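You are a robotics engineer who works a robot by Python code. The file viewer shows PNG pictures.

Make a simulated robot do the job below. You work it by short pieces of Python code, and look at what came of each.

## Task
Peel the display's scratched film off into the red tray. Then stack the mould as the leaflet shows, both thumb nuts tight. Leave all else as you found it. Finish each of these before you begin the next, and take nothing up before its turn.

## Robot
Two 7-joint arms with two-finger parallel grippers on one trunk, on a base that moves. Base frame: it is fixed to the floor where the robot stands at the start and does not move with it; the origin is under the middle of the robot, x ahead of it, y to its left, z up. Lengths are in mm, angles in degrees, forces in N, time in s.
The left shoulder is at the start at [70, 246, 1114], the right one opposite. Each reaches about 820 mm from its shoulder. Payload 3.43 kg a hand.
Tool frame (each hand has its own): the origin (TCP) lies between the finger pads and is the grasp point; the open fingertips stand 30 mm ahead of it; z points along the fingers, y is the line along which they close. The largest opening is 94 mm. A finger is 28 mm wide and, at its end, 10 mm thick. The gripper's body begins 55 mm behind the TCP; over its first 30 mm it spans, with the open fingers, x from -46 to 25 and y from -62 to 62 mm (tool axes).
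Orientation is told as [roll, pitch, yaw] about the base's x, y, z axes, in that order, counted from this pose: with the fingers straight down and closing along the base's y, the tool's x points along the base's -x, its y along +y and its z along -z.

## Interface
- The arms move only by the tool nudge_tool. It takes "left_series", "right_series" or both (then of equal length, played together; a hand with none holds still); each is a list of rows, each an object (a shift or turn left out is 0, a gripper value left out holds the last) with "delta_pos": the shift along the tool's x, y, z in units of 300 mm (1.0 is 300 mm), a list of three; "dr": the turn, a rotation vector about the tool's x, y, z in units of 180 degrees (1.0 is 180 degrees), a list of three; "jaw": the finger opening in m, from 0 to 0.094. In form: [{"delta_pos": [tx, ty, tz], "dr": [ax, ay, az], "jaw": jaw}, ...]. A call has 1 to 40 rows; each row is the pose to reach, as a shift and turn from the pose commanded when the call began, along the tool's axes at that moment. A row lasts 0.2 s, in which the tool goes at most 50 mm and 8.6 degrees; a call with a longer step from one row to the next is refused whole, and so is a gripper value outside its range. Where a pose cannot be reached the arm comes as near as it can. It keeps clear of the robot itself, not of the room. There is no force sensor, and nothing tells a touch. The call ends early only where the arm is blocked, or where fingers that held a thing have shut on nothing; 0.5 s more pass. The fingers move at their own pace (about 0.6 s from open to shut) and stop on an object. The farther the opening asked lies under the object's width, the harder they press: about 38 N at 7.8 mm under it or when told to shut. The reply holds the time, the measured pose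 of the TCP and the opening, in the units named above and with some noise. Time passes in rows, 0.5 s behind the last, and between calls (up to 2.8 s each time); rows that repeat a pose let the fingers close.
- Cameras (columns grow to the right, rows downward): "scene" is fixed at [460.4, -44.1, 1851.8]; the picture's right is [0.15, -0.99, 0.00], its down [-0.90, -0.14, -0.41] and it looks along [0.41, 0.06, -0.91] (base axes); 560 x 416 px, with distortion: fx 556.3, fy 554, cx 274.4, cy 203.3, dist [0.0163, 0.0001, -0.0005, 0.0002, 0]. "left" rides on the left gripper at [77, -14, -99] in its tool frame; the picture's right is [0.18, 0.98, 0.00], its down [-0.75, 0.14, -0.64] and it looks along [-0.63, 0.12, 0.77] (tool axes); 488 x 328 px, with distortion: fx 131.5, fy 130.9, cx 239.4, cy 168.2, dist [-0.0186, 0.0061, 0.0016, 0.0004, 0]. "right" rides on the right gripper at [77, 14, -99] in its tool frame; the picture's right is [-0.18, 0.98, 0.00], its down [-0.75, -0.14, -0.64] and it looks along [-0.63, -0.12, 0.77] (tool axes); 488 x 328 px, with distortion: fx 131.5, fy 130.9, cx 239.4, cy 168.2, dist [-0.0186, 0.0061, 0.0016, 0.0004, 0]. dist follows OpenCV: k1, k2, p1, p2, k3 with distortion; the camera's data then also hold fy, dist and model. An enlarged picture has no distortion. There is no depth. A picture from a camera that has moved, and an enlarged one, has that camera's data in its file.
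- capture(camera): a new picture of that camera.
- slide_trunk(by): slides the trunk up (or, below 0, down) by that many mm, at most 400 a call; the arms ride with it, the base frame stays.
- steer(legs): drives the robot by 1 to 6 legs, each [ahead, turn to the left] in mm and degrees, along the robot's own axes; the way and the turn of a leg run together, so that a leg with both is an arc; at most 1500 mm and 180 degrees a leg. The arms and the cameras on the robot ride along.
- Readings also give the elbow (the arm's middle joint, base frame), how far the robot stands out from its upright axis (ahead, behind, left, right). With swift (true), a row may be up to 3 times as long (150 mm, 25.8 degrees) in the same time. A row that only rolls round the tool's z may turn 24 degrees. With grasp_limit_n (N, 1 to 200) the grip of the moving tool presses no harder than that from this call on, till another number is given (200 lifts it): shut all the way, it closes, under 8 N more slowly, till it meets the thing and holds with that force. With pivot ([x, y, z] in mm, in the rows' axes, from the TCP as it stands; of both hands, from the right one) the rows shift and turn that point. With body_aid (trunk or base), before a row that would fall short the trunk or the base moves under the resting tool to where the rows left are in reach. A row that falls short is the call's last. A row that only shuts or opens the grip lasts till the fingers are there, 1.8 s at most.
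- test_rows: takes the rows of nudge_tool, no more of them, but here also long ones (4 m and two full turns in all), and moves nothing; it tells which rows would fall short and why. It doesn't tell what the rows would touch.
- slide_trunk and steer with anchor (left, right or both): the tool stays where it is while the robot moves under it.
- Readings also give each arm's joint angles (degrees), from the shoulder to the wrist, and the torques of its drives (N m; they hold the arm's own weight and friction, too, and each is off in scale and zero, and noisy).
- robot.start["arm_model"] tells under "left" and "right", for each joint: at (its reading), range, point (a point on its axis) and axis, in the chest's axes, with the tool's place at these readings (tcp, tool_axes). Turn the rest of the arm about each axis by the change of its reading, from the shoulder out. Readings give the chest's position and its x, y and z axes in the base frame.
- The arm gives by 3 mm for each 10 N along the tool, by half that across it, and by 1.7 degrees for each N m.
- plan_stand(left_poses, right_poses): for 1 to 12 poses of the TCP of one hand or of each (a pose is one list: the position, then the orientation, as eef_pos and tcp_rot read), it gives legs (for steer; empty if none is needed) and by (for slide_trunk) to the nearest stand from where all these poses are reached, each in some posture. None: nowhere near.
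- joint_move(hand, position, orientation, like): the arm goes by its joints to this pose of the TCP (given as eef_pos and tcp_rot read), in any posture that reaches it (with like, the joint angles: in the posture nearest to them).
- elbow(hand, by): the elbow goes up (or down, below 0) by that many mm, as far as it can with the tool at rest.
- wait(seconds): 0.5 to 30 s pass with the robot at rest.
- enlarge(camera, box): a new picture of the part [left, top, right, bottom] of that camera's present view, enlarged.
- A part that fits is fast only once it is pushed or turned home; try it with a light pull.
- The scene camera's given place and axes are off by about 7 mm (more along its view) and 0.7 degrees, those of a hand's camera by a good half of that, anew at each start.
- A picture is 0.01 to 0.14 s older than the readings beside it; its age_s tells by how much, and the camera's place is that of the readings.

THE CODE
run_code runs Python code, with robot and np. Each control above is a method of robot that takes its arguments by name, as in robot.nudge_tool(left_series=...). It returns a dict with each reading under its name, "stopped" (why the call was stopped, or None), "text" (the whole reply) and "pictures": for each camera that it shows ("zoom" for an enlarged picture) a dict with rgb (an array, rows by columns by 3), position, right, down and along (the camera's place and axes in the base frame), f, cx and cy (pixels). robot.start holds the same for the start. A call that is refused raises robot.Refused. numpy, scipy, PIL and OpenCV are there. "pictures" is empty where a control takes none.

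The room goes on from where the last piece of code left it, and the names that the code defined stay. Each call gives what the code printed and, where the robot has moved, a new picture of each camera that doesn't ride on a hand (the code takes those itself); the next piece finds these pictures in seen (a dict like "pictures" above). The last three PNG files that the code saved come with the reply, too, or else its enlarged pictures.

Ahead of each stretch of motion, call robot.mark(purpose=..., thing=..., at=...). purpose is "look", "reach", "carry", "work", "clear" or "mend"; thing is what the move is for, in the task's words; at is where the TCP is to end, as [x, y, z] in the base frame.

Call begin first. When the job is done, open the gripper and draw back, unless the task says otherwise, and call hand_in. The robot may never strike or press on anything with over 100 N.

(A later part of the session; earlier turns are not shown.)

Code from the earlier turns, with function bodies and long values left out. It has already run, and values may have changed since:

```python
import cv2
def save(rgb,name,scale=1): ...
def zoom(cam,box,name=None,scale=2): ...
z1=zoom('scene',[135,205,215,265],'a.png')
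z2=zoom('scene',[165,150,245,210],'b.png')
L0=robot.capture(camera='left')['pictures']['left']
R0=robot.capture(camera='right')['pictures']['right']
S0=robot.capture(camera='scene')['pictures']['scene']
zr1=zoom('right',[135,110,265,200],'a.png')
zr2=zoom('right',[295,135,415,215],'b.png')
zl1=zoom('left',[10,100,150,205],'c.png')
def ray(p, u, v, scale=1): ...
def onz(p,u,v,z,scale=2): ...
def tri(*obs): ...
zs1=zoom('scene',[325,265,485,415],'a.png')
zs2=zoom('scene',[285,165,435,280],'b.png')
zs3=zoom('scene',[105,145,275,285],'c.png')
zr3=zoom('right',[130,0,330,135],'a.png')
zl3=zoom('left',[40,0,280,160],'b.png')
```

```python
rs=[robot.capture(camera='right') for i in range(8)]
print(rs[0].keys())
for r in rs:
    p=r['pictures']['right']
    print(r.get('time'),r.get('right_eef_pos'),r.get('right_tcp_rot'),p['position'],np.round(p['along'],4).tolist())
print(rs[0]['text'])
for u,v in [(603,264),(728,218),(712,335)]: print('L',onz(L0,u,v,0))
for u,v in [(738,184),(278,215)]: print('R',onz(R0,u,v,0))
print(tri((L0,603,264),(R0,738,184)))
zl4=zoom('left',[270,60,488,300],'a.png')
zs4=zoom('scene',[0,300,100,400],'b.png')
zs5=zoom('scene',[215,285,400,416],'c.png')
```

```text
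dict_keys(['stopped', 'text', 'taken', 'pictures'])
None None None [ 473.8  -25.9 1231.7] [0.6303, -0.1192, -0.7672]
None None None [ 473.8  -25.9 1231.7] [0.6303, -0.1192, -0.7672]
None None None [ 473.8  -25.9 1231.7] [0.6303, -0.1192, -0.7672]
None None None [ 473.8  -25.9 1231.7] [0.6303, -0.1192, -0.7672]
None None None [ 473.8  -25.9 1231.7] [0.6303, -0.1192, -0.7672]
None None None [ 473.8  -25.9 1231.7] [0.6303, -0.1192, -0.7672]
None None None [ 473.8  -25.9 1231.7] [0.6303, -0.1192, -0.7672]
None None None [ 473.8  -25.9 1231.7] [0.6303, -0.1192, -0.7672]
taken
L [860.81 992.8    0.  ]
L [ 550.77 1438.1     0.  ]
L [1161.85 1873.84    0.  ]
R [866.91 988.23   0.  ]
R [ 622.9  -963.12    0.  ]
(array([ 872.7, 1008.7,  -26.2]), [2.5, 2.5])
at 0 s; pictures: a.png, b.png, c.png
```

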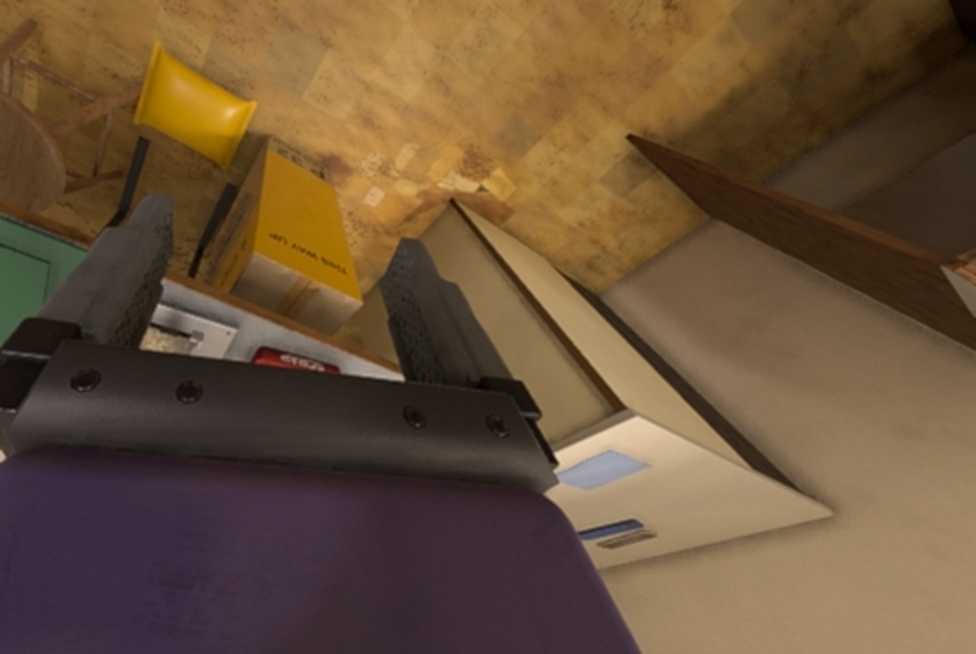

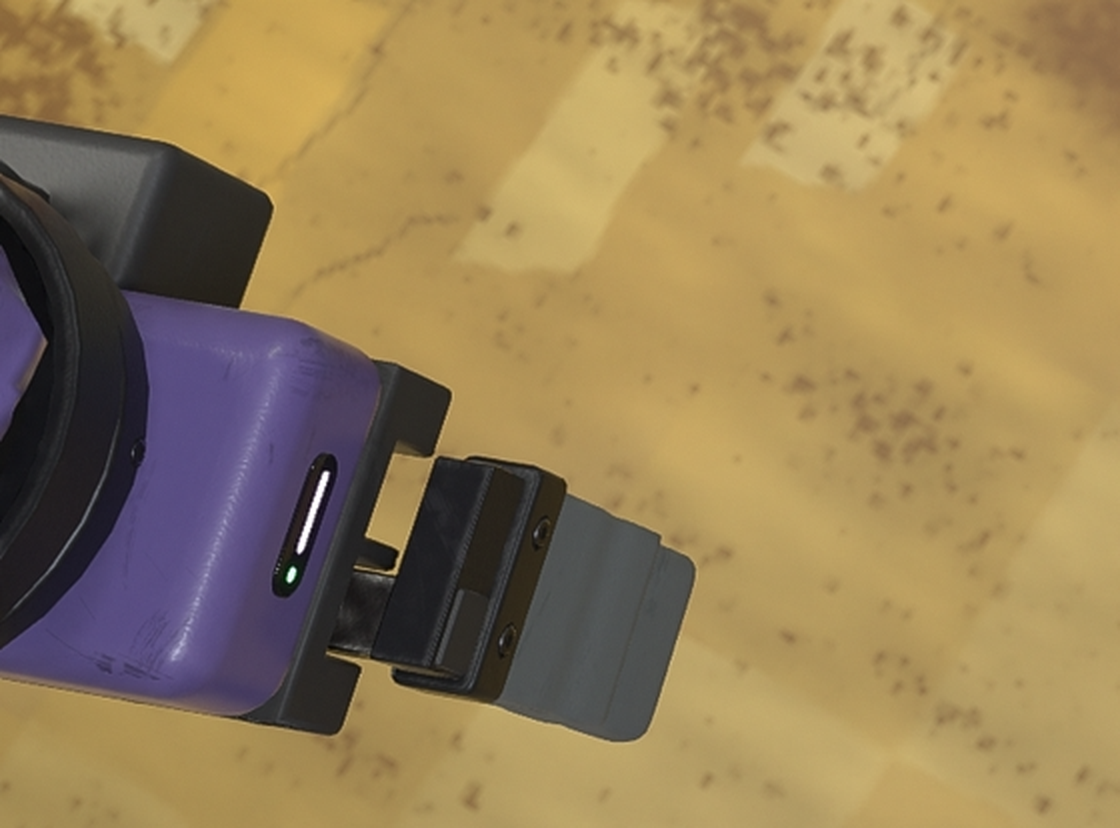

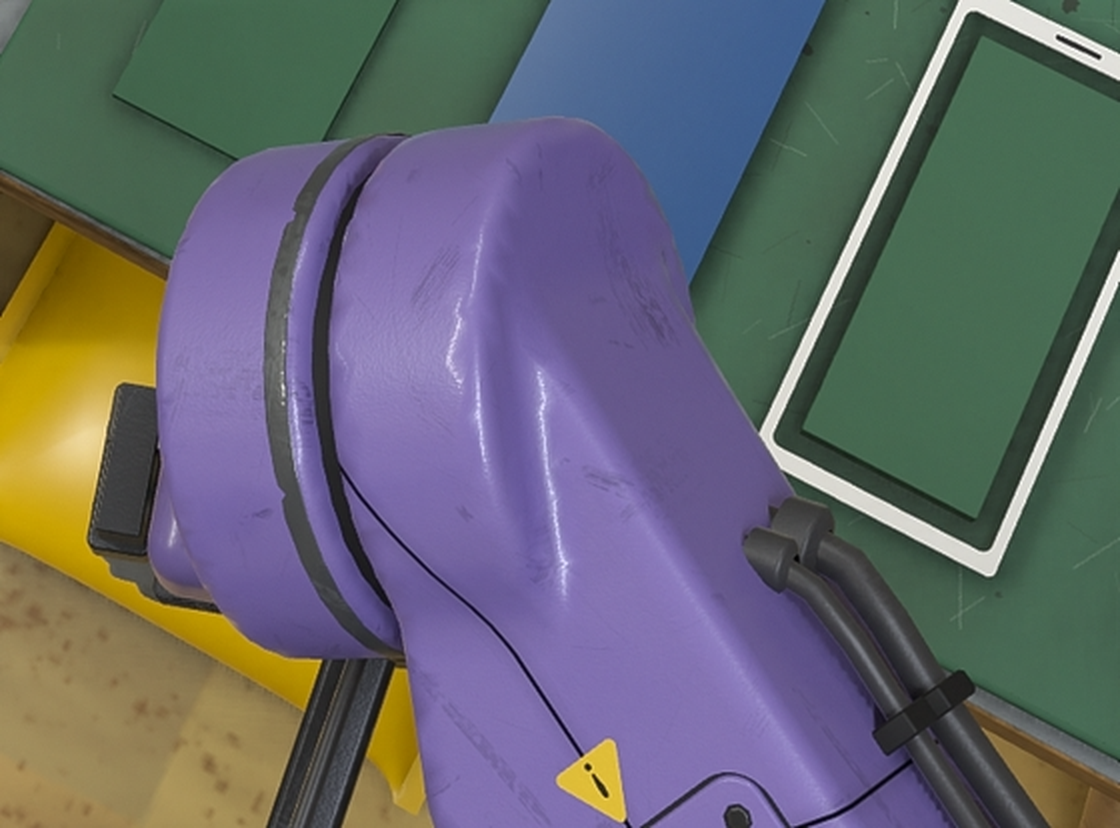

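```python
from scipy.spatial.transform import Rotation as Rot, Slerp
from scipy.optimize import least_squares
AM=robot.start['arm_model']
RD=np.diag([-1.,1,-1])
def R_of(rpy): return Rot.from_euler('xyz',rpy,degrees=True).as_matrix()@RD
def rpy_of(R): return Rot.from_matrix(R@RD.T).as_euler('xyz',degrees=True)
def Rz(a): return Rot.from_euler('z',a,degrees=True).as_matrix()
def Rax(ax,a): ax=np.array(ax,float); return Rot.from_rotvec(ax/np.linalg.norm(ax)*np.radians(a)).as_matrix()
def fk(h,q,pts=False):
    m=AM[h];R=np.eye(3);t=np.zeros(3);P=[]
    for i in range(7):
        p=np.array(m['point'][i]);P.append(R@p+t)
        Ri=Rax(m['axis'][i],q[i]-m['at'][i])
        t=t+R@(p-Ri@p);R=R@Ri
    pos=R@np.array(m['tcp'])+t; Rt=R@np.array(m['tool_axes']).T
    return (pos,Rt,P) if pts else (pos,Rt)
def ik(h,pos,R,stand,q0,wq=0.02):
    # stand: x,y,heading,chest z
    B=Rz(stand[2]);p=B.T@(np.array(pos)-[stand[0],stand[1],stand[3]]);Rt=B.T@R
    rg=np.array(AM[h]['range']);q0=np.clip(q0,rg[:,0]+.01,rg[:,1]-.01)
    def f(q):
        a,b=fk(h,q)
        return np.r_[a-p,np.degrees(Rot.from_matrix(b@Rt.T).as_rotvec())*4,(q-q0)*wq]
    s=least_squares(f,q0,bounds=(rg[:,0],rg[:,1]))
    return s.x,np.linalg.norm(s.fun[:6])
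MC=np.array([834.5,174.5,0]);MY=-15.3
U=Rz(MY)@[1,0,0];W=Rz(MY)@[0,1,0];Z=np.array([0,0,1.])
def mf(p): p=np.array(p)-MC; return np.array([p@U,p@W,p[2]])
def fm(u,w,z): return MC+u*U+w*W+z*Z
for z in (919,922,925):
    print(z,'display corners',[mf(onz(z1,u,v,z)) for u,v in [(222,455),(704,660)]],[mf(onz(z2,u,v,z)) for u,v in [(340,290),(805,475)]])
print('film edge',[mf(onz(z2,u,v,922))[:2] for u,v in [(104,707),(147,731),(209,721),(268,750),(339,736),(402,769),(470,753),(523,788),(570,779),(627,796)]])
print('tab',[mf(onz(z1,u,v,922))[:2] for u,v in [(384,523),(534,588),(352,585),(502,650)]])
for z in (935,940,945,950): print(z,'tab top',[mf(onz(z1,u,v,z))[:2] for u,v in [(303,581),(455,649)]])
for stand in ([330,170,0,1114],[350,215,-10,1114],[363,224,-19,1114]):
    print(stand)
    ql=np.array(AM['left']['at']);qr=np.array(AM['right']['at'])
    for n,p,R in [('tab',fm(-90,0,965),R_of([0,0,MY-90])),('peel end',fm(10,0,1060),Rax(W,-20)@R_of([0,0,MY-90])),('tray',[880,350,1040],R_of([0,0,MY-90]))]:
        ql,e=ik('left',p,R,stand,ql);print(' L',n,ql.round(0),round(e,1))
    for n,p,R in [('blue',[715,-83,935],R_of([0,0,-19])),('orange',[647,-291,935],R_of([0,0,-19])),('nut2',[801,-373,935],R_of([0,0,-19])),('mould',fm(20,0,950),R_of([0,0,MY])),('lstud',fm(0,61,980),R_of([0,0,MY]))]:
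        qr,e=ik('right',p,R,stand,qr);print(' R',n,qr.round(0),round(e,1))
```

```text
919 display corners [array([-72.89,  36.43, 919.  ]), array([-72.16, -33.98, 919.  ])] [array([ 75.31,  36.69, 919.  ]), array([ 76.04, -34.16, 919.  ])]
922 display corners [array([-73.63,  35.32, 922.  ]), array([-72.9 , -34.87, 922.  ])] [array([ 74.09,  35.58, 922.  ]), array([ 74.82, -35.04, 922.  ])]
925 display corners [array([-74.37,  34.2 , 925.  ]), array([-73.64, -35.75, 925.  ])] [array([ 72.88,  34.47, 925.  ]), array([ 73.6 , -35.93, 925.  ])]
film edge [array([ 5.58, 35.1 ]), array([ 4.83, 28.18]), array([ 9.5 , 21.33]), array([ 8.97, 12.15]), array([14.65,  4.47]), array([13.8 , -5.43]), array([ 19.58, -12.61]), array([ 17.93, -21.39]), array([ 21.65, -26.49]), array([ 22.54, -34.53])]
tab [array([-73.27,  11.61]), array([-73.19, -10.32]), array([-82.41,  11.26]), array([-82.29, -10.59])]
935 tab top [array([-87.56,  12.71]), array([-87.69,  -9.28])]
940 tab top [array([-88.74,  10.95]), array([-88.87, -10.92])]
945 tab top [array([-89.92,   9.2 ]), array([-90.04, -12.56])]
950 tab top [array([-91.09,   7.44]), array([-91.22, -14.19])]
[330, 170, 0, 1114]
 L tab [151.  -1.  37. 109.  -6. -57. -42.] 0.0
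 L peel end [156.  -3.  36.  96. -12. -52. -44.] 0.0
 L tray [145.  14.  25.  86.  -4. -80. -57.] 0.0
 R blue [ 146.   62.   33.  131.   80.   85. -132.] 0.0
 R orange [ 170.   88.    8.  118.   48.  123. -172.] 86.6
 R nut2 [ 162.   62.   -2.   94.   90.   76. -172.] 35.3
 R mould [ 127.    1.   45.   80.  119.   75. -134.] 0.0
 R lstud [ 126.   -9.   48.   69.  121.   82. -136.] 0.0
[350, 215, -10, 1114]
 L tab [156.   1.  35. 117.  -6. -53. -35.] 0.0
 L peel end [162.  -1.  33. 105. -12. -51. -36.] 0.0
 L tray [156.  19.  18. 101.  -7. -75. -51.] 0.0
 R blue [ 141.   53.   36.  125.   86.   80. -139.] 0.0
 R orange [ 170.   38.  -19.  120.  114.   55. -172.] 28.3
 R nut2 [ 141.   56.   18.   88.   90.   73. -172.] 52.8
 R mould [ 122.   -1.   53.   78.  111.   79. -138.] 0.0
 R lstud [ 123.  -11.   57.   68.  112.   86. -139.] 0.0
[363, 224, -19, 1114]
 L tab [162.   6.  30. 126.  -8. -50. -30.] 0.0
 L peel end [169.   4.  27. 115. -14. -49. -31.] 0.0
 L tray [168.  25.   7. 113. -10. -73. -48.] 0.0
 R blue [ 134.   42.   44.  119.   92.   76. -143.] 0.0
 R orange [ 164.   58.    3.  116.   90.   75. -172.] 15.0
 R nut2 [ 127.   47.   33.   82.   90.   73. -172.] 60.0
 R mould [ 117.   -9.   60.   71.  105.   84. -143.] 0.0
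 R lstud [ 119.  -19.   63.   60.  106.   91. -144.] 0.0
at 0 s; pictures: none, as the robot has not moved
```

```python
for z in (30,100):
    print([onz(zr3,u,v,z) for u,v in [(365,0),(440,72),(612,28)]],[onz(zl3,u,v,z) for u,v in [(548,8),(712,60),(762,0)]])
print('leaflet bottom',onz(S0,580,281,900),onz(S0,985,465,900),tri((S0,985,465),(L0,72,362)))
print('leaflet pic', tri((S0,893,378),(L0,129,405)), tri((S0,924,187),(L0,85,515)))
def hold_pose(lean=50,u=45,w=-8,z=922):
    R=Rax(U,lean)@R_of([0,0,MY-90])
    return fm(u,w,z)-R@np.array([-13,0,29.]),R
p,R=hold_pose();print(mf(p),rpy_of(R),R)
P=lambda p,R:[*map(float,p),*map(float,rpy_of(R))]
lp=[P(fm(-95,0,955),Rax(W,-20)@R_of([0,0,MY-90])),P(fm(10,0,1060),R_of([0,0,MY-90])),P([900,350,1040],R_of([0,0,MY-90]))]
rp=[P(p,R),P([715,-83,935],R_of([0,0,-19])),P([647,-291,935],R_of([0,0,-19])),P([801,-373,935],R_of([0,0,-19])),P(fm(0,61,980),R_of([0,0,MY]))]
print(robot.plan_stand(left_poses=lp,right_poses=rp)['text'])
rng=np.random.default_rng(0)
stand=[325,165,0,1114]
for n,pp,RR in [('hold',p,R),('blue',[715,-83,935],R_of([0,0,-19])),('blue180',[715,-83,935],R_of([0,0,161])),('orange',[647,-291,935],R_of([0,0,-19])),('orange180',[647,-291,935],R_of([0,0,161])),('mould',fm(20,0,950),R_of([0,0,MY]))]:
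    for q0 in ([130,30,50,90,100,80,-100],[130,30,50,90,100,80,40],[130,30,50,90,0,-80,0],[130,30,50,90,0,-80,150]):
        q,e=ik('right',pp,RR,stand,np.array(q0,float)); 
        print(n,q.round(0),round(e,1),(fk('right',q,True)[2][3]+[stand[0],stand[1],stand[3]]).round(0))
```

```text
[array([ 168.32, -175.97,   30.  ]), array([ 239.65, -103.06,   30.  ]), array([244.86, 114.24,  30.  ])] [array([ 236.79, -130.26,   30.  ]), array([242.27, 103.96,  30.  ]), array([173.27, 170.16,  30.  ])]
[array([ 186.12, -167.23,  100.  ]), array([253.29, -98.56, 100.  ]), array([258.2 , 106.08, 100.  ])] [array([ 247.87, -106.02,  100.  ]), array([253.03, 114.56, 100.  ]), array([188.05, 176.9 , 100.  ])]
leaflet bottom [1024.01   12.75  900.  ] [ 887.2  -380.84  900.  ] (array([ 891.4, -380. ,  898.1]), [3.5, 3.5])
leaflet pic (array([ 944.5, -282.6,  942.2]), [3.4, 3.4]) (array([1044.7, -265.4, 1088.6]), [0.4, 0.4])
[ 45.   -21.86 950.6 ] [   0.    50.  -105.3] [[ 0.17  0.96  0.2 ]
 [ 0.62 -0.26  0.74]
 [ 0.77  0.   -0.64]]
legs: [[0.0, 31.0], [437.3, 0.0], [0.0, -31.0]]
by: 100.0
hold [109.  39.  60. 100. 129.  31. -53.] 0.0 [ 628. -243. 1178.]
hold [ 96.  43.  77. 100. 108.  39. -44.] 0.0 [ 627. -257. 1130.]
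hold [132.  17.  27. 100.  47. -30.  81.] 0.0 [ 621. -154. 1282.]
hold [116.  35.  51. 100. -19. -27. 130.] 0.0 [ 628. -228. 1207.]
blue [ 149.   56.   28.  130.   86.   79. -130.] 0.0 [ 506. -314. 1249.]
blue [ 151.   55.   26.  130.   88.   77. -130.] 0.0 [ 505. -310. 1256.]
blue [164.   3.   1. 130.   4. -40.  34.] 0.0 [ 502.  -99. 1384.]
blue [134.  66.  45. 130. -52. -92. 102.] 0.0 [ 507. -338. 1194.]
blue180 [137.  65.  42. 130.  75.  90.  48.] 0.0 [ 507. -335. 1202.]
blue180 [148.  57.  29. 130.  85.  80.  50.] 0.0 [ 506. -317. 1244.]
blue180 [130.  68.  50. 130. -52. -95. -76.] 0.0 [ 508. -341. 1183.]
blue180 [162. -23. -10. 131.  56. -47. 172.] 12.1 [ 506.   27. 1360.]
orange [ 170.   90.   10.  119.   46.  124. -172.] 80.9 [ 425. -371. 1116.]
orange [ 170.   23.  -30.  129.  133.   40. -172.] 36.9 [ 466. -207. 1367.]
orange [170.  15. -37. 128.   1. -41.  -2.] 0.0 [ 466. -172. 1381.]
orange [ 125.  114.   64.  128.  -49. -130.   83.] 0.0 [ 326. -357. 1050.]
orange180 [170.  15. -38. 128. 160.  41. -24.] 0.0 [ 466. -172. 1381.]
orange180 [101. 111.  83. 128.  50. 117.  -3.] 0.0 [ 320. -362. 1096.]
orange180 [ 130.  115.   60.  128.  -48. -134.  -95.] 0.0 [ 329. -355. 1039.]
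orange180 [167.  11. -39. 128.  10. -40. 170.] 0.0 [ 481. -153. 1383.]
mould [ 118.    6.   57.   78.  101.   84. -132.] 0.0 [ 659.  -87. 1235.]
mould [ 61.   0. 134.  76. -28. 164. 172.] 10.7 [659. -60. 993.]
mould [135. -13.  28.  78.   6. -68.  70.] 0.0 [ 609.   -1. 1294.]
mould [117.   7.  58.  78. -32. -85.  97.] 0.0 [ 661.  -90. 1232.]
at 0 s; pictures: scene
```

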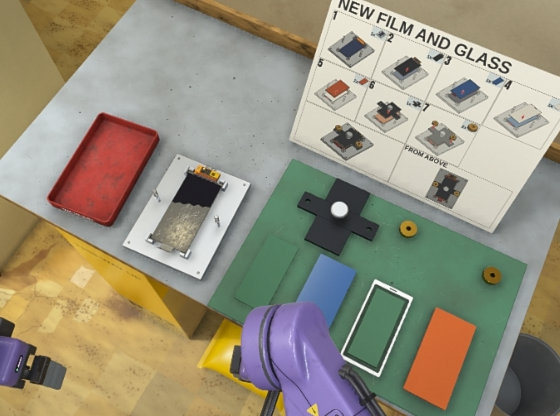

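```python
def drive(legs,s=(0,0,0)):
    x,y,h=s
    for d,t in legs:
        for i in range(200):
            hh=np.radians(h+t/400);x+=d/200*np.cos(hh);y+=d/200*np.sin(hh);h+=t/200
    return np.array([x,y,h])
s=least_squares(lambda v:drive([[70,v[0]],[v[1],0],[70,-5-v[0]]])[:2]-[318,200],[40,250]).x
legs=[[70.,float(s[0])],[float(s[1]),0.],[70.,float(-5-s[0])]];print(legs)
robot.mark(purpose='reach',thing="the display's scratched film",at=[847,456,1132])
r=robot.steer(legs=legs);print(r['text']);last=r
```

```text
[[70.0, 39.69940277804215], [244.77896758559993, 0.0], [70.0, -44.69940277804215]]
time: 5.8
left_eef_pos: [823.6, 481.8, 1130.4]
left_tcp_rot: [0.1, 0.0, -2.2]
left_gripper_width: 94.0
left_joint angles: [164.0, -0.9, -9.4, 90.2, 29.4, -88.3, 16.1]
left_joint torques: [15.03, 0.02, -0.87, -10.95, -0.01, 0.0, -0.03]
left_elbow: [497.4, 441.7, 1386.3]
right_eef_pos: [858.1, 140.8, 1132.8]
right_tcp_rot: [0.0, 0.0, -2.4]
right_gripper_width: 93.8
right_joint angles: [133.7, 5.6, 54.4, 62.6, 106.3, 108.8, -172.5]
right_joint torques: [16.3, 2.9, 4.48, -5.8, 0.0, 0.07, -0.11]
right_elbow: [589.6, -61.0, 1302.0]
trunk travel left (down, up): [-694.0, 146.0]
robot x, y, heading: [312.5, 201.4, -2.1]
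stands out: [604.0, 272.0, 363.0, 329.0]
chest position: [310.1, 201.7, 1115.3]
chest axes: [[0.9992, -0.0405, 0.0001], [0.0405, 0.9992, -0.0005], [-0.0001, 0.0005, 1.0]]
at 6 s; pictures: scene
```

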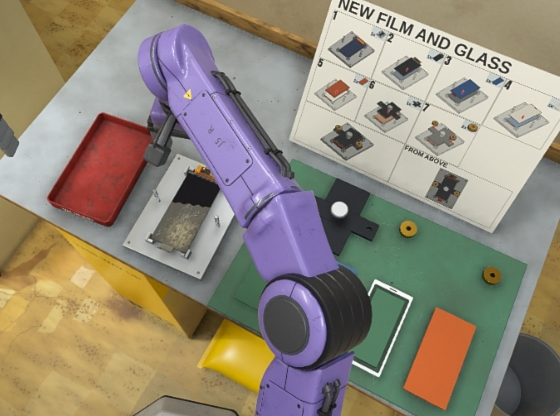

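```python
st1=last
R1=robot.capture(camera='right')['pictures']['right'];save(R1['rgb'],'a.png',2)
L1=robot.capture(camera='left')['pictures']['left'];save(L1['rgb'],'b.png',2)
for p in (R1,L1): print({k:v for k,v in p.items() if k!='rgb'})
def camR(p): return np.array([p['right'],p['down'],p['along']],float).T
for st,h,p in [(robot.start,'right',R0),(st1,'right',R1),(robot.start,'left',L0),(st1,'left',L1)]:
    R=R_of(st[h+'_tcp_rot']);print(h,R.T@(p['position']-st[h+'_eef_pos']),np.round(R.T@camR(p),4).tolist())
zs6=zoom('scene',[270,245,420,380],'c.png')
```

```text
{'position': array([ 781.2,  156.9, 1232. ]), 'right': array([ 0.23,  0.97, -0.  ]), 'down': array([ 0.75, -0.17,  0.64]), 'along': array([ 0.62, -0.15, -0.77]), 'f': 131.5, 'cx': 239.4, 'cy': 168.2, 'fy': 130.9, 'dist': array([-0.02,  0.01,  0.  ,  0.  ,  0.  ]), 'model': 'radial', 'age_s': 0.029}
{'position': array([ 746.6,  468.9, 1232. ]), 'right': array([-0.14,  0.99,  0.  ]), 'down': array([0.76, 0.11, 0.64]), 'along': array([ 0.64,  0.09, -0.77]), 'f': 131.5, 'cx': 239.4, 'cy': 168.2, 'fy': 130.9, 'dist': array([-0.02,  0.01,  0.  ,  0.  ,  0.  ]), 'model': 'radial', 'age_s': 0.015}
right [ 77.42  12.59 -99.32] [[-0.1838, -0.754, -0.6305], [0.983, -0.1419, -0.1168], [-0.0014, -0.6413, 0.7674]]
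right [ 77.51  12.87 -99.2 ] [[-0.1841, -0.7546, -0.6299], [0.983, -0.1402, -0.1193], [0.0017, -0.641, 0.7674]]
left [  78.1  -15.2 -100.3] [[0.1842, -0.7531, -0.6316], [0.9829, 0.1415, 0.118], [0.0004, -0.6425, 0.7663]]
left [  76.45  -15.67 -101.63] [[0.1815, -0.7538, -0.6316], [0.9834, 0.1393, 0.1165], [0.0001, -0.6423, 0.7664]]
at 6 s; pictures: a.png, b.png, c.png
```

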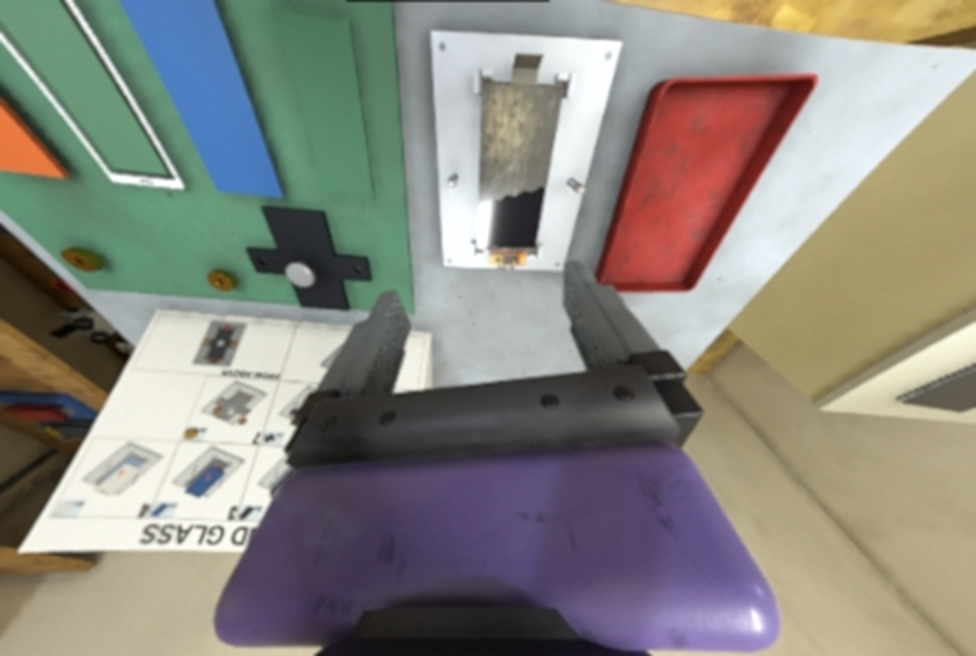

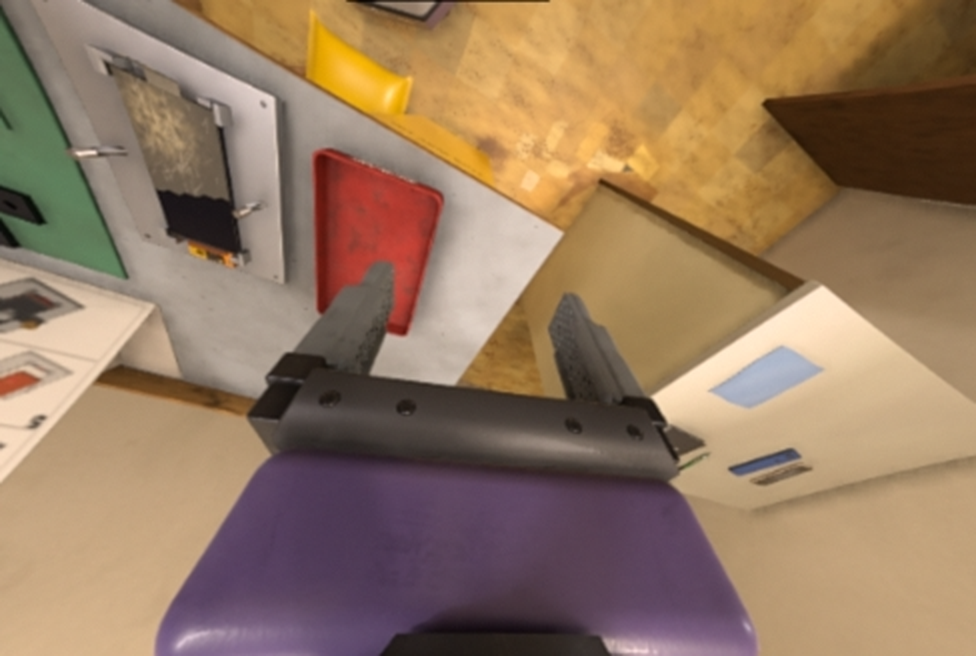

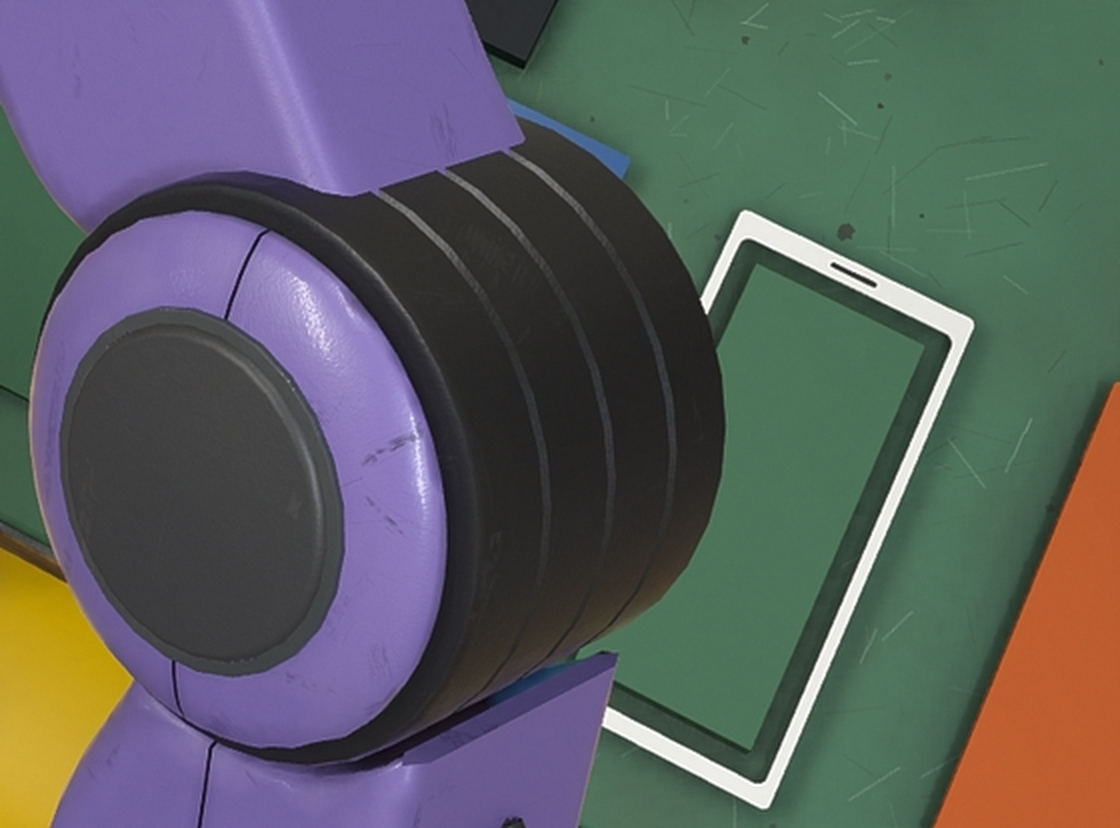

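```python
import time
def proj(p,X):
    X=np.asarray(X,float);c=(X-p['position'])@camR(p)
    x=c[...,0]/c[...,2];y=c[...,1]/c[...,2]
    if 'dist' in p:
        k1,k2,p1,p2,k3=p['dist'];r2=x*x+y*y;k=1+k1*r2+k2*r2*r2
        x,y=x*k+2*p1*x*y+p2*(r2+2*x*x),y*k+p1*(r2+2*y*y)+2*p2*x*y
    return np.stack([p['f']*x+p['cx'],p.get('fy',p['f'])*y+p['cy']],-1)
def zoom_at(cam,full,X,mag=6,name=None):
    H,Wd=full['rgb'].shape[:2];u,v=proj(full,X);w=Wd/mag;h=H/mag
    l=float(np.clip(u-w/2,0,Wd-w));t=float(np.clip(v-h/2,0,H-h))
    return zoom(cam,[int(l),int(t),int(l+w),int(t+h)],name)
def mosaic(cam,full,box,F=6):
    # one big undistorted picture out of enlargements
    H,Wd=full['rgb'].shape[:2];w=int(Wd/F);h=int(H/F);f=full['f']*F
    cs=[]
    for u in np.linspace(box[0],box[2],5):
        for v in np.linspace(box[1],box[3],5):
            d=camR(full).T@ray(full,u,v)[1];cs.append(d[:2]/d[2]*f)
    cs=np.array(cs);lo=np.floor(cs.min(0));sz=(np.ceil(cs.max(0))-lo).astype(int)
    acc=np.zeros((sz[1],sz[0],3),np.float32);wt=np.zeros((sz[1],sz[0]),np.float32)
    nx=max(1,int(np.ceil((box[2]-box[0]-w)/(w*.92)))+1);ny=max(1,int(np.ceil((box[3]-box[1]-h)/(h*.92)))+1)
    for l in np.linspace(box[0],max(box[0],box[2]-w),nx):
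        for t in np.linspace(box[1],max(box[1],box[3]-h),ny):
            l_=int(min(l,Wd-w));t_=int(min(t,H-h))
            z=zoom(cam,[l_,t_,l_+w,t_+h]);s=f/z['f']
            M=np.array([[s,0,-s*z['cx']-lo[0]],[0,s,-s*z['cy']-lo[1]]])
            m=np.zeros(z['rgb'].shape[:2],np.float32);m[3:-3,3:-3]=1
            mm=cv2.warpAffine(m,M,tuple(map(int,sz)))
            acc+=cv2.warpAffine(z['rgb'].astype(np.float32),M,tuple(map(int,sz)),flags=cv2.INTER_CUBIC)*mm[...,None];wt+=mm
    out={k:full[k] for k in('position','right','down','along')}
    out.update(f=f,cx=-lo[0],cy=-lo[1],cam=cam,rgb=np.clip(acc/np.maximum(wt,1e-3)[...,None],0,255).astype('uint8'))
    return out
t=time.time()
MR1=mosaic('right',R1,[20,5,325,165]);print(time.time()-t,MR1['rgb'].shape)
ML1=mosaic('left',L1,[0,0,155,150]);print(time.time()-t,ML1['rgb'].shape)
save(MR1['rgb'],'a.png');save(ML1['rgb'],'b.png')
```

```text
9.702098846435547 (986, 1847, 3)
12.255313873291016 (923, 923, 3)
at 6 s; pictures: a.png, b.png
```

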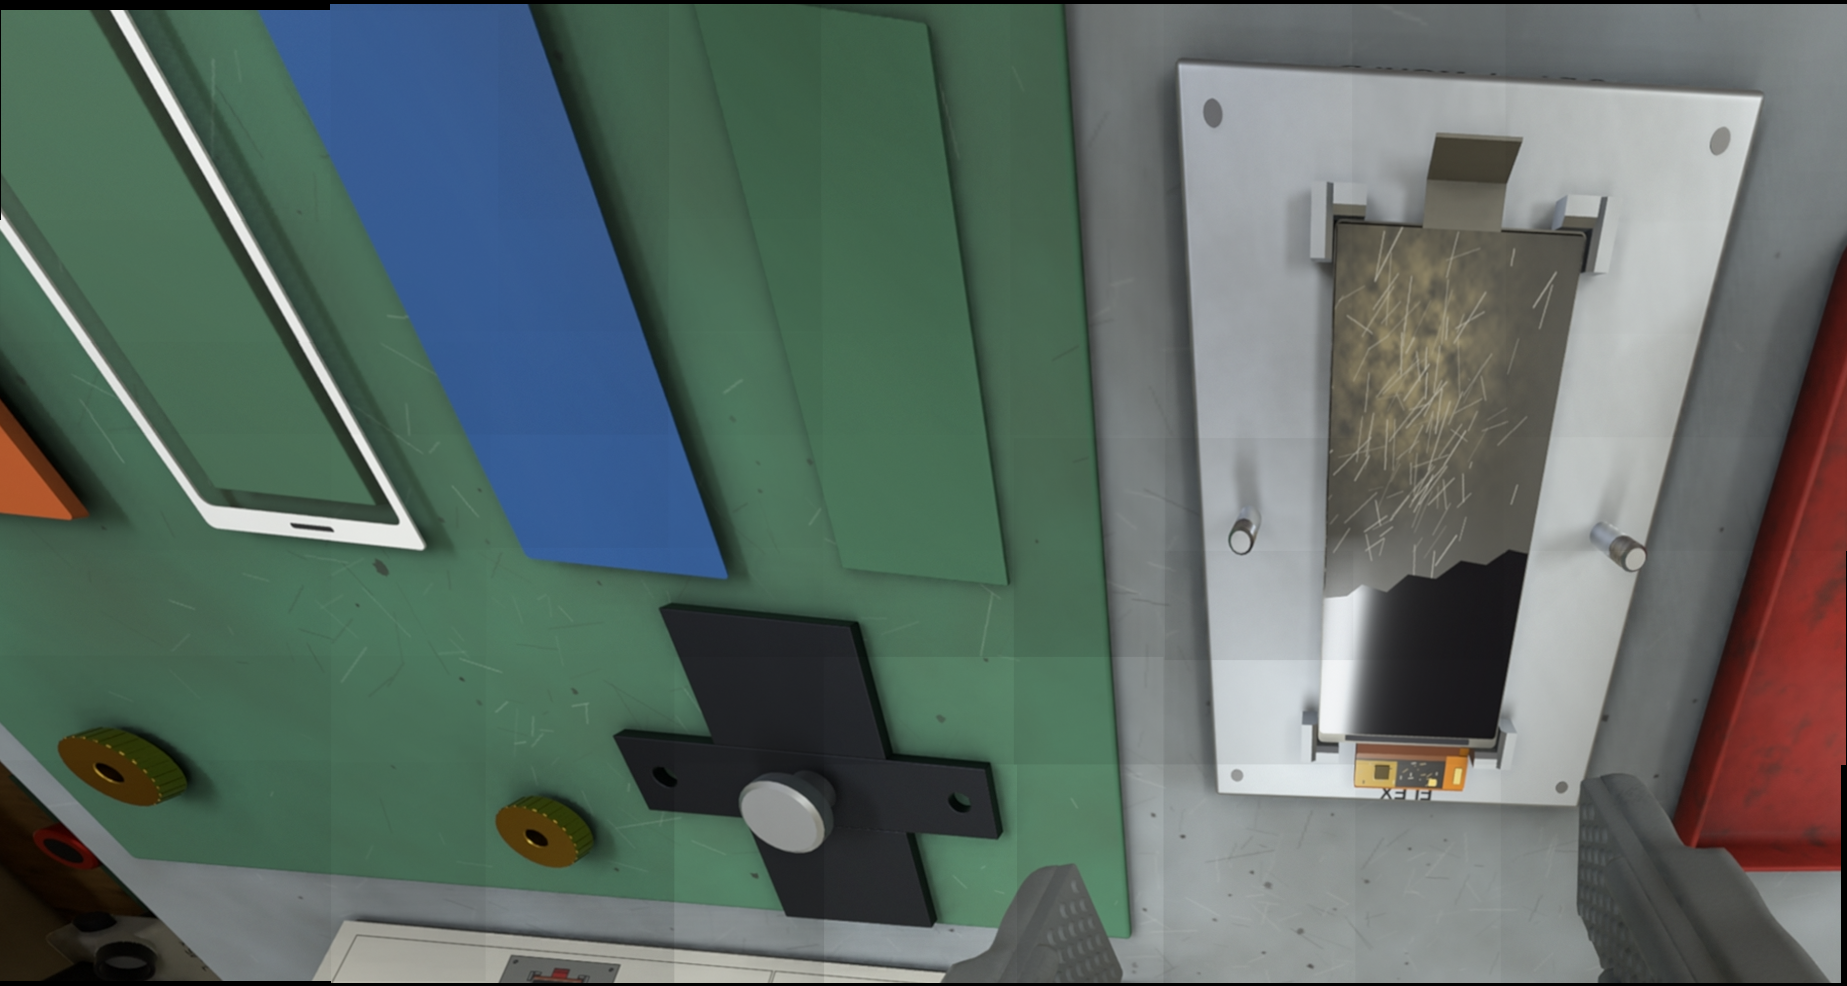

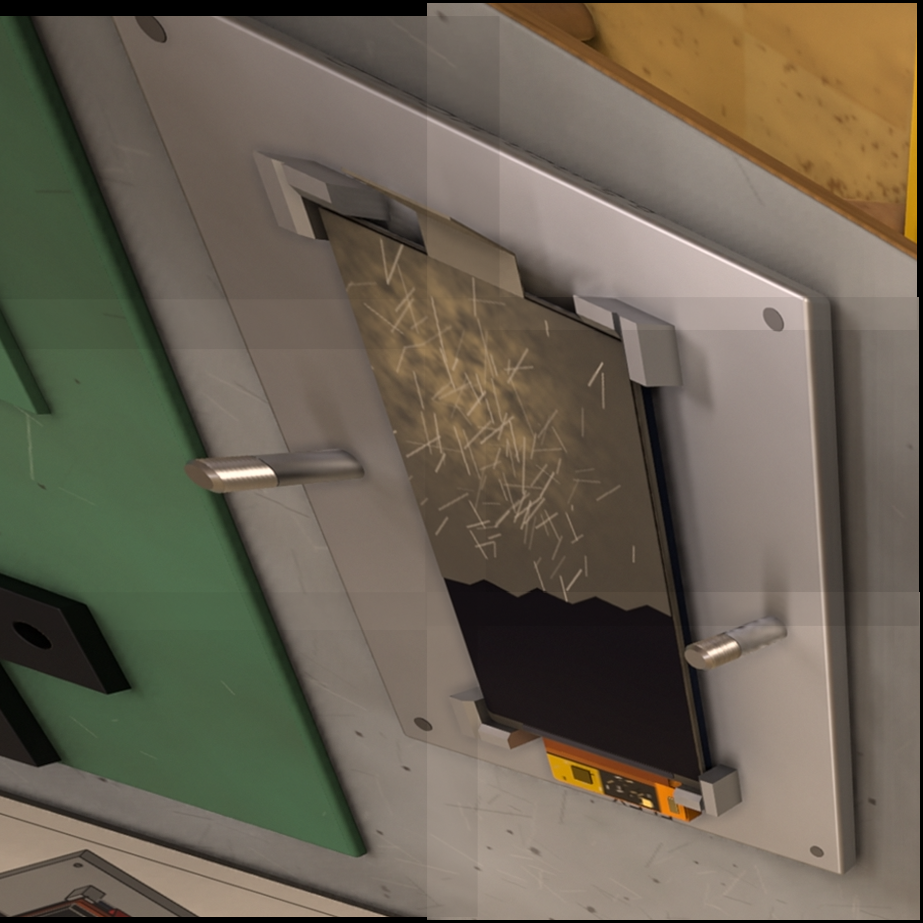

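```python
for p in (zs1,zs2,zs3,zs6,z1,z2,S0): p['cam']='scene'
for p in (zr1,zr2,zr3,R0,R1): p['cam']='right'
for p in (zl1,zl3,L0,L1): p['cam']='left'
OBS=[]
def refine(p,u,v,rad,dark=True):
    g=p['rgb'].astype(float).mean(2);x0=max(0,int(u-rad));y0=max(0,int(v-rad))
    g=g[y0:int(v+rad)+2,x0:int(u+rad)+2]
    c=g[int(round(v))-y0-1:int(round(v))-y0+2,int(round(u))-x0-1:int(round(u))-x0+2].mean()
    bg=np.median(np.r_[g[0],g[-1],g[:,0],g[:,-1]])
    a=np.clip((g-bg)/(c-bg),0,1);n,lab=cv2.connectedComponents((a>.5).astype('uint8'))
    m=cv2.dilate((lab==lab[int(round(v))-y0,int(round(u))-x0]).astype('uint8'),np.ones((3,3)))
    a=np.clip((a-.2)/.6,0,1)*m;yy,xx=np.mgrid[:g.shape[0],:g.shape[1]]
    return x0+(a*xx).sum()/a.sum(),y0+(a*yy).sum()/a.sum()
def add(p,scale,sig=1.0,blob=0,**pts):
    for n,(u,v) in pts.items():
        u=(u+.5)/scale-.5;v=(v+.5)/scale-.5;s=sig
        if blob:
            u2,v2=refine(p,u,v,blob)
            if np.hypot(u2-u,v2-v)<3: u,v,s=u2,v2,0.4
            else: print('no refine',n,u2-u,v2-v)
        OBS.append((n,p,u,v,s))
add(zs3,2,blob=7,dfl=(494,79),dfr=(880,235),dnl=(201,575),dnr=(607,755))
add(zs3,2,.6,sl=(349,272),sr=(714,424))
add(zs2,2,.6,nut1=(907,456),knob=(415,316),hr=(624,464),hl=(186,260),bfl=(281,637),bfr=(537,762),pnl=(162,529),pnr=(411,647),pfl=(394,92),pfr=(635,200),sp1=(139,384),sp2=(648,286),sp3=(670,623))
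add(zs1,2,.6,nut2=(1039,54),gfl=(395,77),gfr=(606,179),gnr=(418,621),onl=(550,681),onr=(780,800),ofr=(951,338),ofl=(732,231),sp4=(488,99),slot=(495,137))
add(z1,2,.8,tbl=(384,523),tbr=(534,588),tkr=(502,650),ttl=(303,581),ttr=(455,649))
add(z2,2,.8,j1=(209,721),j2=(268,750),j3=(339,736),j4=(402,769),j5=(470,753),chip=(671,333))
add(zr1,2,.8,gfl=(588,496),gnr=(395,187),gnl=(593,211),onl=(281,180),onr=(72,156),ofr=(180,464),bfl=(805,514),bfr=(659,500),bnl=(864,248),bnr=(682,226))
add(zr2,2,blob=7,dnl=(474,199))
add(zl1,2,.8,gfl=(449,398),gfr=(257,340),gnr=(113,47),gnl=(364,139),ofl=(129,311),bfl=(692,468),bfr=(533,421),bnl=(675,257),bnr=(475,183),nut1=(446,531),nut2=(26,406),knob=(677,593),hr=(584,525),slot=(353,365))
add(MR1,1,blob=20,dnr=(1212,113),dnl=(1720,140))
add(MR1,1,blob=10,dfr=(1237,775),dfl=(1561,787))
add(MR1,1,1,sr=(1240,541),sl=(1634,558),nut1=(536,838),nut2=(109,772),knob=(782,813),hr=(664,777),hl=(959,802),bfl=(727,579),bfr=(528,558),gfl=(427,550),gfr=(210,527),slot=(312,527),pnl=(852,627),pnr=(660,608),pfl=(931,927),pfr=(786,916),sp1=(941,718),sp2=(754,876),sp3=(574,692),sp4=(380,567),tbl=(1502,231),tbr=(1423,226),tkr=(1426,179),ttl=(1522,138),ttr=(1436,134),j1=(1487,565),j2=(1460,561),j3=(1436,579),j4=(1408,574),j5=(1387,592),chip=(1382,772))
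add(ML1,1,blob=16,dnl=(773,319))
add(ML1,1,blob=11,dfl=(817,851),dfr=(423,723))
add(ML1,1,1,sr=(199,475),sl=(696,656),hl=(32,635),tbl=(524,297),tbr=(428,254),j1=(626,610),j2=(595,596),j3=(572,603),j4=(537,588),j5=(517,597),chip=(582,774))
CAMS=['scene','left','right'];COR={c:np.zeros(7) for c in CAMS};PT={}
LEVEL=[('dfl','dfr'),('dfl','dnl'),('dfl','dnr'),('sl','sr'),('nut1','nut2'),('hl','hr'),('sp1','sp2'),('sp1','sp3'),('sp1','sp4')]
TOBS=[]  # residual functions of the corrections
def cpose(p,c=None):
    c=COR[p['cam']] if c is None else c
    R=camR(p);u,_,vt=np.linalg.svd(R);R=u@vt
    return np.array(p['position'])+R@c[:3],R@Rot.from_rotvec(np.radians(c[3:6])).as_matrix(),1+c[6]/100
def cor(p):
    o,R,s=cpose(p);q=dict(p);q.update(position=o,right=R[:,0],down=R[:,1],along=R[:,2],f=p['f']*s)
    if 'fy' in p:q['fy']=p['fy']*s
    return q
def BA(show=True,fs=0.05,vs=(0.15,0.03)):
    from collections import Counter
    cnt=Counter(o[0] for o in OBS);names=[n for n in cnt if cnt[n]>1];ix={n:i for i,n in enumerate(names)}
    obs=[o for o in OBS if o[0] in ix]
    for n in names:
        if n not in PT: PT[n]=tri(*[(cor(o[1]),(o[2]+.5)*2-.5,(o[3]+.5)*2-.5) for o in obs if o[0]==n])[0]
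    grp={}
    for o in obs: grp.setdefault(id(o[1]),[]).append(o)
    key=lambda p:(p['cam'],)+tuple(np.round(p['position'],1))
    views=sorted({key(o[1]) for o in obs if o[1]['cam']!='scene'});nv=len(views)
    G=[(g[0][1],np.array([ix[o[0]] for o in g]),np.array([o[2:4] for o in g]),np.array([o[4] for o in g])) for g in grp.values()]
    def f(x):
        C={c:x[7*i:7*i+7] for i,c in enumerate(CAMS)};V=x[21:21+6*nv].reshape(-1,6);X=x[21+6*nv:].reshape(-1,3);r=[]
        for p,ii,uv,s in G:
            c=C[p['cam']].copy()
            if p['cam']!='scene': c[:6]+=V[views.index(key(p))]
            o,R,k=cpose(p,c);q=(X[ii]-o)@R
            r.append(((q[:,:2]/q[:,2:]*p['f']*k+[p['cx'],p['cy']]-uv)/s[:,None]).ravel())
        r.append(C['scene']/[5,5,9,.5,.5,.5,fs])
        for h in CAMS[1:]: r.append(C[h]/[3,3,4,.3,.3,.3,fs])
        r.append((V/([vs[0]]*3+[vs[1]]*3)).ravel())
        r.append(np.array([(X[ix[a],2]-X[ix[b],2])/.1 for a,b in LEVEL if a in ix and b in ix]))
        for t in TOBS: r.append(t(C))
        return np.concatenate(r)
    x0=np.r_[np.concatenate([COR[c] for c in CAMS]),np.zeros(6*nv),np.concatenate([PT[n] for n in names])]
    s=least_squares(f,x0,loss='soft_l1',f_scale=2);x=s.x
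    sd=np.sqrt(np.diag(np.linalg.pinv(s.jac.T@s.jac)))
    for i,c in enumerate(CAMS): COR[c]=x[7*i:7*i+7];print(c,COR[c],'+-',sd[7*i:7*i+7])
    for n in names: PT[n]=x[21+6*nv+3*ix[n]:][:3].copy()
    r=f(x);k=0
    for g in grp.values():
        e=r[k:k+2*len(g)].reshape(-1,2);k+=2*len(g)
        bad=[(o[0],ee.round(1).tolist()) for o,ee in zip(g,e) if np.hypot(*ee)>2.5]
        if bad: print(key(g[0][1]),bad)
    print('rms',np.sqrt(np.mean(r[:k]**2)),'view corr max',np.abs(x[21:21+6*nv].reshape(-1,6)).max(0))
    if show:
        for n in (names if show is True else show): print(n,PT[n],mf(PT[n]),sd[21+6*nv+3*ix[n]:][:3])
BA(show=['dfl'],fs=1.0)
BA()
```

```text
scene [-1.56  0.33  2.19  0.26 -0.17 -0.4  -0.29] +- [3.19 2.84 6.18 0.16 0.17 0.09 0.66]
left [-0.17  0.07  1.23  0.03  0.16 -0.16 -0.53] +- [2.18 2.12 2.83 0.15 0.13 0.11 0.49]
right [-0.18  0.48 -1.07 -0.29  0.23 -0.31 -0.07] +- [2.02 2.06 2.78 0.15 0.07 0.07 0.37]
('right', np.float64(781.2), np.float64(156.9), np.float64(1232.0)) [('knob', [0.3, 5.0])]
rms 0.5006067220332022 view corr max [0.03 0.03 0.01 0.01 0.01 0.01]
dfl [946.75 223.38 912.64] [ 95.37  76.77 912.64] [2.64 2.04 2.57]
scene [-1.91  0.49  0.19  0.31 -0.15 -0.41 -0.  ] +- [2.91 2.8  2.84 0.13 0.14 0.07 0.05]
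left [-0.46 -0.2   1.04 -0.07  0.09 -0.18 -0.01] +- [2.1  2.11 2.73 0.11 0.08 0.1  0.05]
right [ 0.1   0.67 -0.58 -0.35  0.22 -0.31  0.  ] +- [2.   2.06 2.68 0.1  0.07 0.07 0.05]
('right', np.float64(781.2), np.float64(156.9), np.float64(1232.0)) [('knob', [0.3, 4.9])]
rms 0.5058046121560099 view corr max [0.02 0.03 0.   0.01 0.01 0.01]
dfl [947.7  223.34 912.45] [ 96.3   76.98 912.45] [2.31 2.04 2.53]
dfr [911.96  88.36 912.43] [ 97.45 -62.65 912.43] [2.3  2.03 2.53]
dnl [764.52 271.59 912.47] [-93.12  75.18 912.47] [2.32 2.06 2.52]
dnr [728.9  136.65 912.46] [-91.87 -64.38 912.46] [2.31 2.03 2.53]
sl [853.93 239.7  952.94] [  1.54  68.02 952.94] [2.3  2.04 2.52]
sr [822.41 119.95 952.95] [  2.74 -55.8  952.95] [2.29 2.02 2.52]
nut1 [ 869.54 -220.78  919.76] [ 138.1  -372.03  919.76] [2.32 2.02 2.65]
knob [879.01 -93.13 937.43] [ 113.55 -246.4   937.43] [2.32 2.01 2.64]
hr [ 859.35 -151.65  911.78] [ 110.03 -308.03  911.78] [2.31 2.03 2.57]
hl [897.78 -34.08 911.78] [ 116.07 -184.49  911.78] [2.31 2.02 2.57]
bfl [798.97 -71.51 912.36] [  30.65 -246.67  912.36] [2.3  2.01 2.61]
bfr [ 777.35 -137.76  911.7 ] [  27.28 -316.27  911.7 ] [2.3  2.01 2.6 ]
pnl [823.8  -38.35 909.82] [  45.84 -208.13  909.82] [2.3  2.02 2.65]
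pnr [ 802.04 -103.82  911.41] [  42.13 -277.03  911.41] [2.3  2.02 2.63]
pfl [955.28 -81.77 911.56] [ 184.13 -215.32  911.56] [2.36 2.03 2.74]
pfr [ 934.07 -147.67  911.3 ] [ 181.05 -284.48  911.3 ] [2.34 2.04 2.71]
sp1 [864.47 -26.84 904.13] [  82.04 -186.29  904.13] [2.3  2.01 2.6 ]
sp2 [ 913.51 -154.14  904.13] [ 162.93 -296.14  904.13] [2.33 2.03 2.6 ]
sp3 [ 821.68 -167.81  904.12] [  77.96 -333.56  904.12] [2.31 2.02 2.6 ]
nut2 [ 805.34 -369.35  919.77] [ 115.38 -532.27  919.77] [2.34 2.1  2.65]
gfl [ 767.51 -170.02  912.84] [  26.29 -349.99  912.84] [2.3  2.02 2.61]
gfr [ 745.01 -238.04  912.93] [  22.54 -421.54  912.93] [2.31 2.05 2.63]
gnr [ 603.01 -191.22  912.62] [-126.78 -413.84  912.62] [2.32 2.05 2.65]
onl [ 592.1  -230.46  913.87] [-126.95 -454.57  913.87] [2.34 2.13 3.18]
onr [ 569.74 -297.43  915.91] [-130.85 -525.07  915.91] [2.33 2.18 3.01]
ofr [ 710.79 -343.58  918.16] [  17.38 -532.36  918.16] [2.37 2.18 3.07]
ofl [ 733.57 -276.61  917.18] [  21.68 -461.75  917.18] [2.33 2.07 2.7 ]
sp4 [ 767.84 -201.19  904.13] [  34.84 -379.96  904.13] [2.31 2.04 2.6 ]
slot [ 752.88 -202.76  913.09] [  20.82 -385.42  913.09] [2.31 2.04 2.62]
tbl [769.54 209.58 923.14] [-71.91  16.69 923.14] [2.31 2.04 2.53]
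tbr [763.85 188.27 923.2 ] [-71.78  -5.36 923.2 ] [2.31 2.03 2.52]
tkr [754.98 190.32 923.34] [-80.87  -5.73 923.34] [2.31 2.04 2.62]
ttl [754.57 213.1  940.15] [-87.28  16.14 940.15] [2.31 2.04 2.61]
ttr [749.07 192.16 939.36] [-87.06  -5.5  939.36] [2.3  2.03 2.6 ]
j1 [852.43 197.89 923.  ] [ 11.12  27.3  923.  ] [2.3  2.04 2.54]
j2 [849.45 189.13 922.81] [ 10.56  18.05 922.81] [2.3  2.03 2.54]
j3 [852.99 180.19 922.99] [ 16.33  10.37 922.99] [2.3  2.03 2.54]
j4 [849.55 170.83 922.99] [ 15.48   0.44 922.99] [2.3  2.03 2.54]
j5 [853.46 162.46 922.93] [ 21.47  -6.61 922.93] [2.3  2.03 2.54]
chip [920.03 149.22 921.64] [ 89.17  -1.81 921.64] [2.31 2.03 2.55]
gnl [ 625.05 -122.65  913.14] [-123.61 -341.88  913.14] [2.37 2.17 2.73]
bnl [659.7  -25.   911.66] [-115.96 -238.55  911.66] [2.4  2.1  2.73]
bnr [638.09 -91.81 911.5 ] [-119.17 -308.7   911.5 ] [2.38 2.15 2.73]
at 6 s; pictures: none, as the robot has not moved
```

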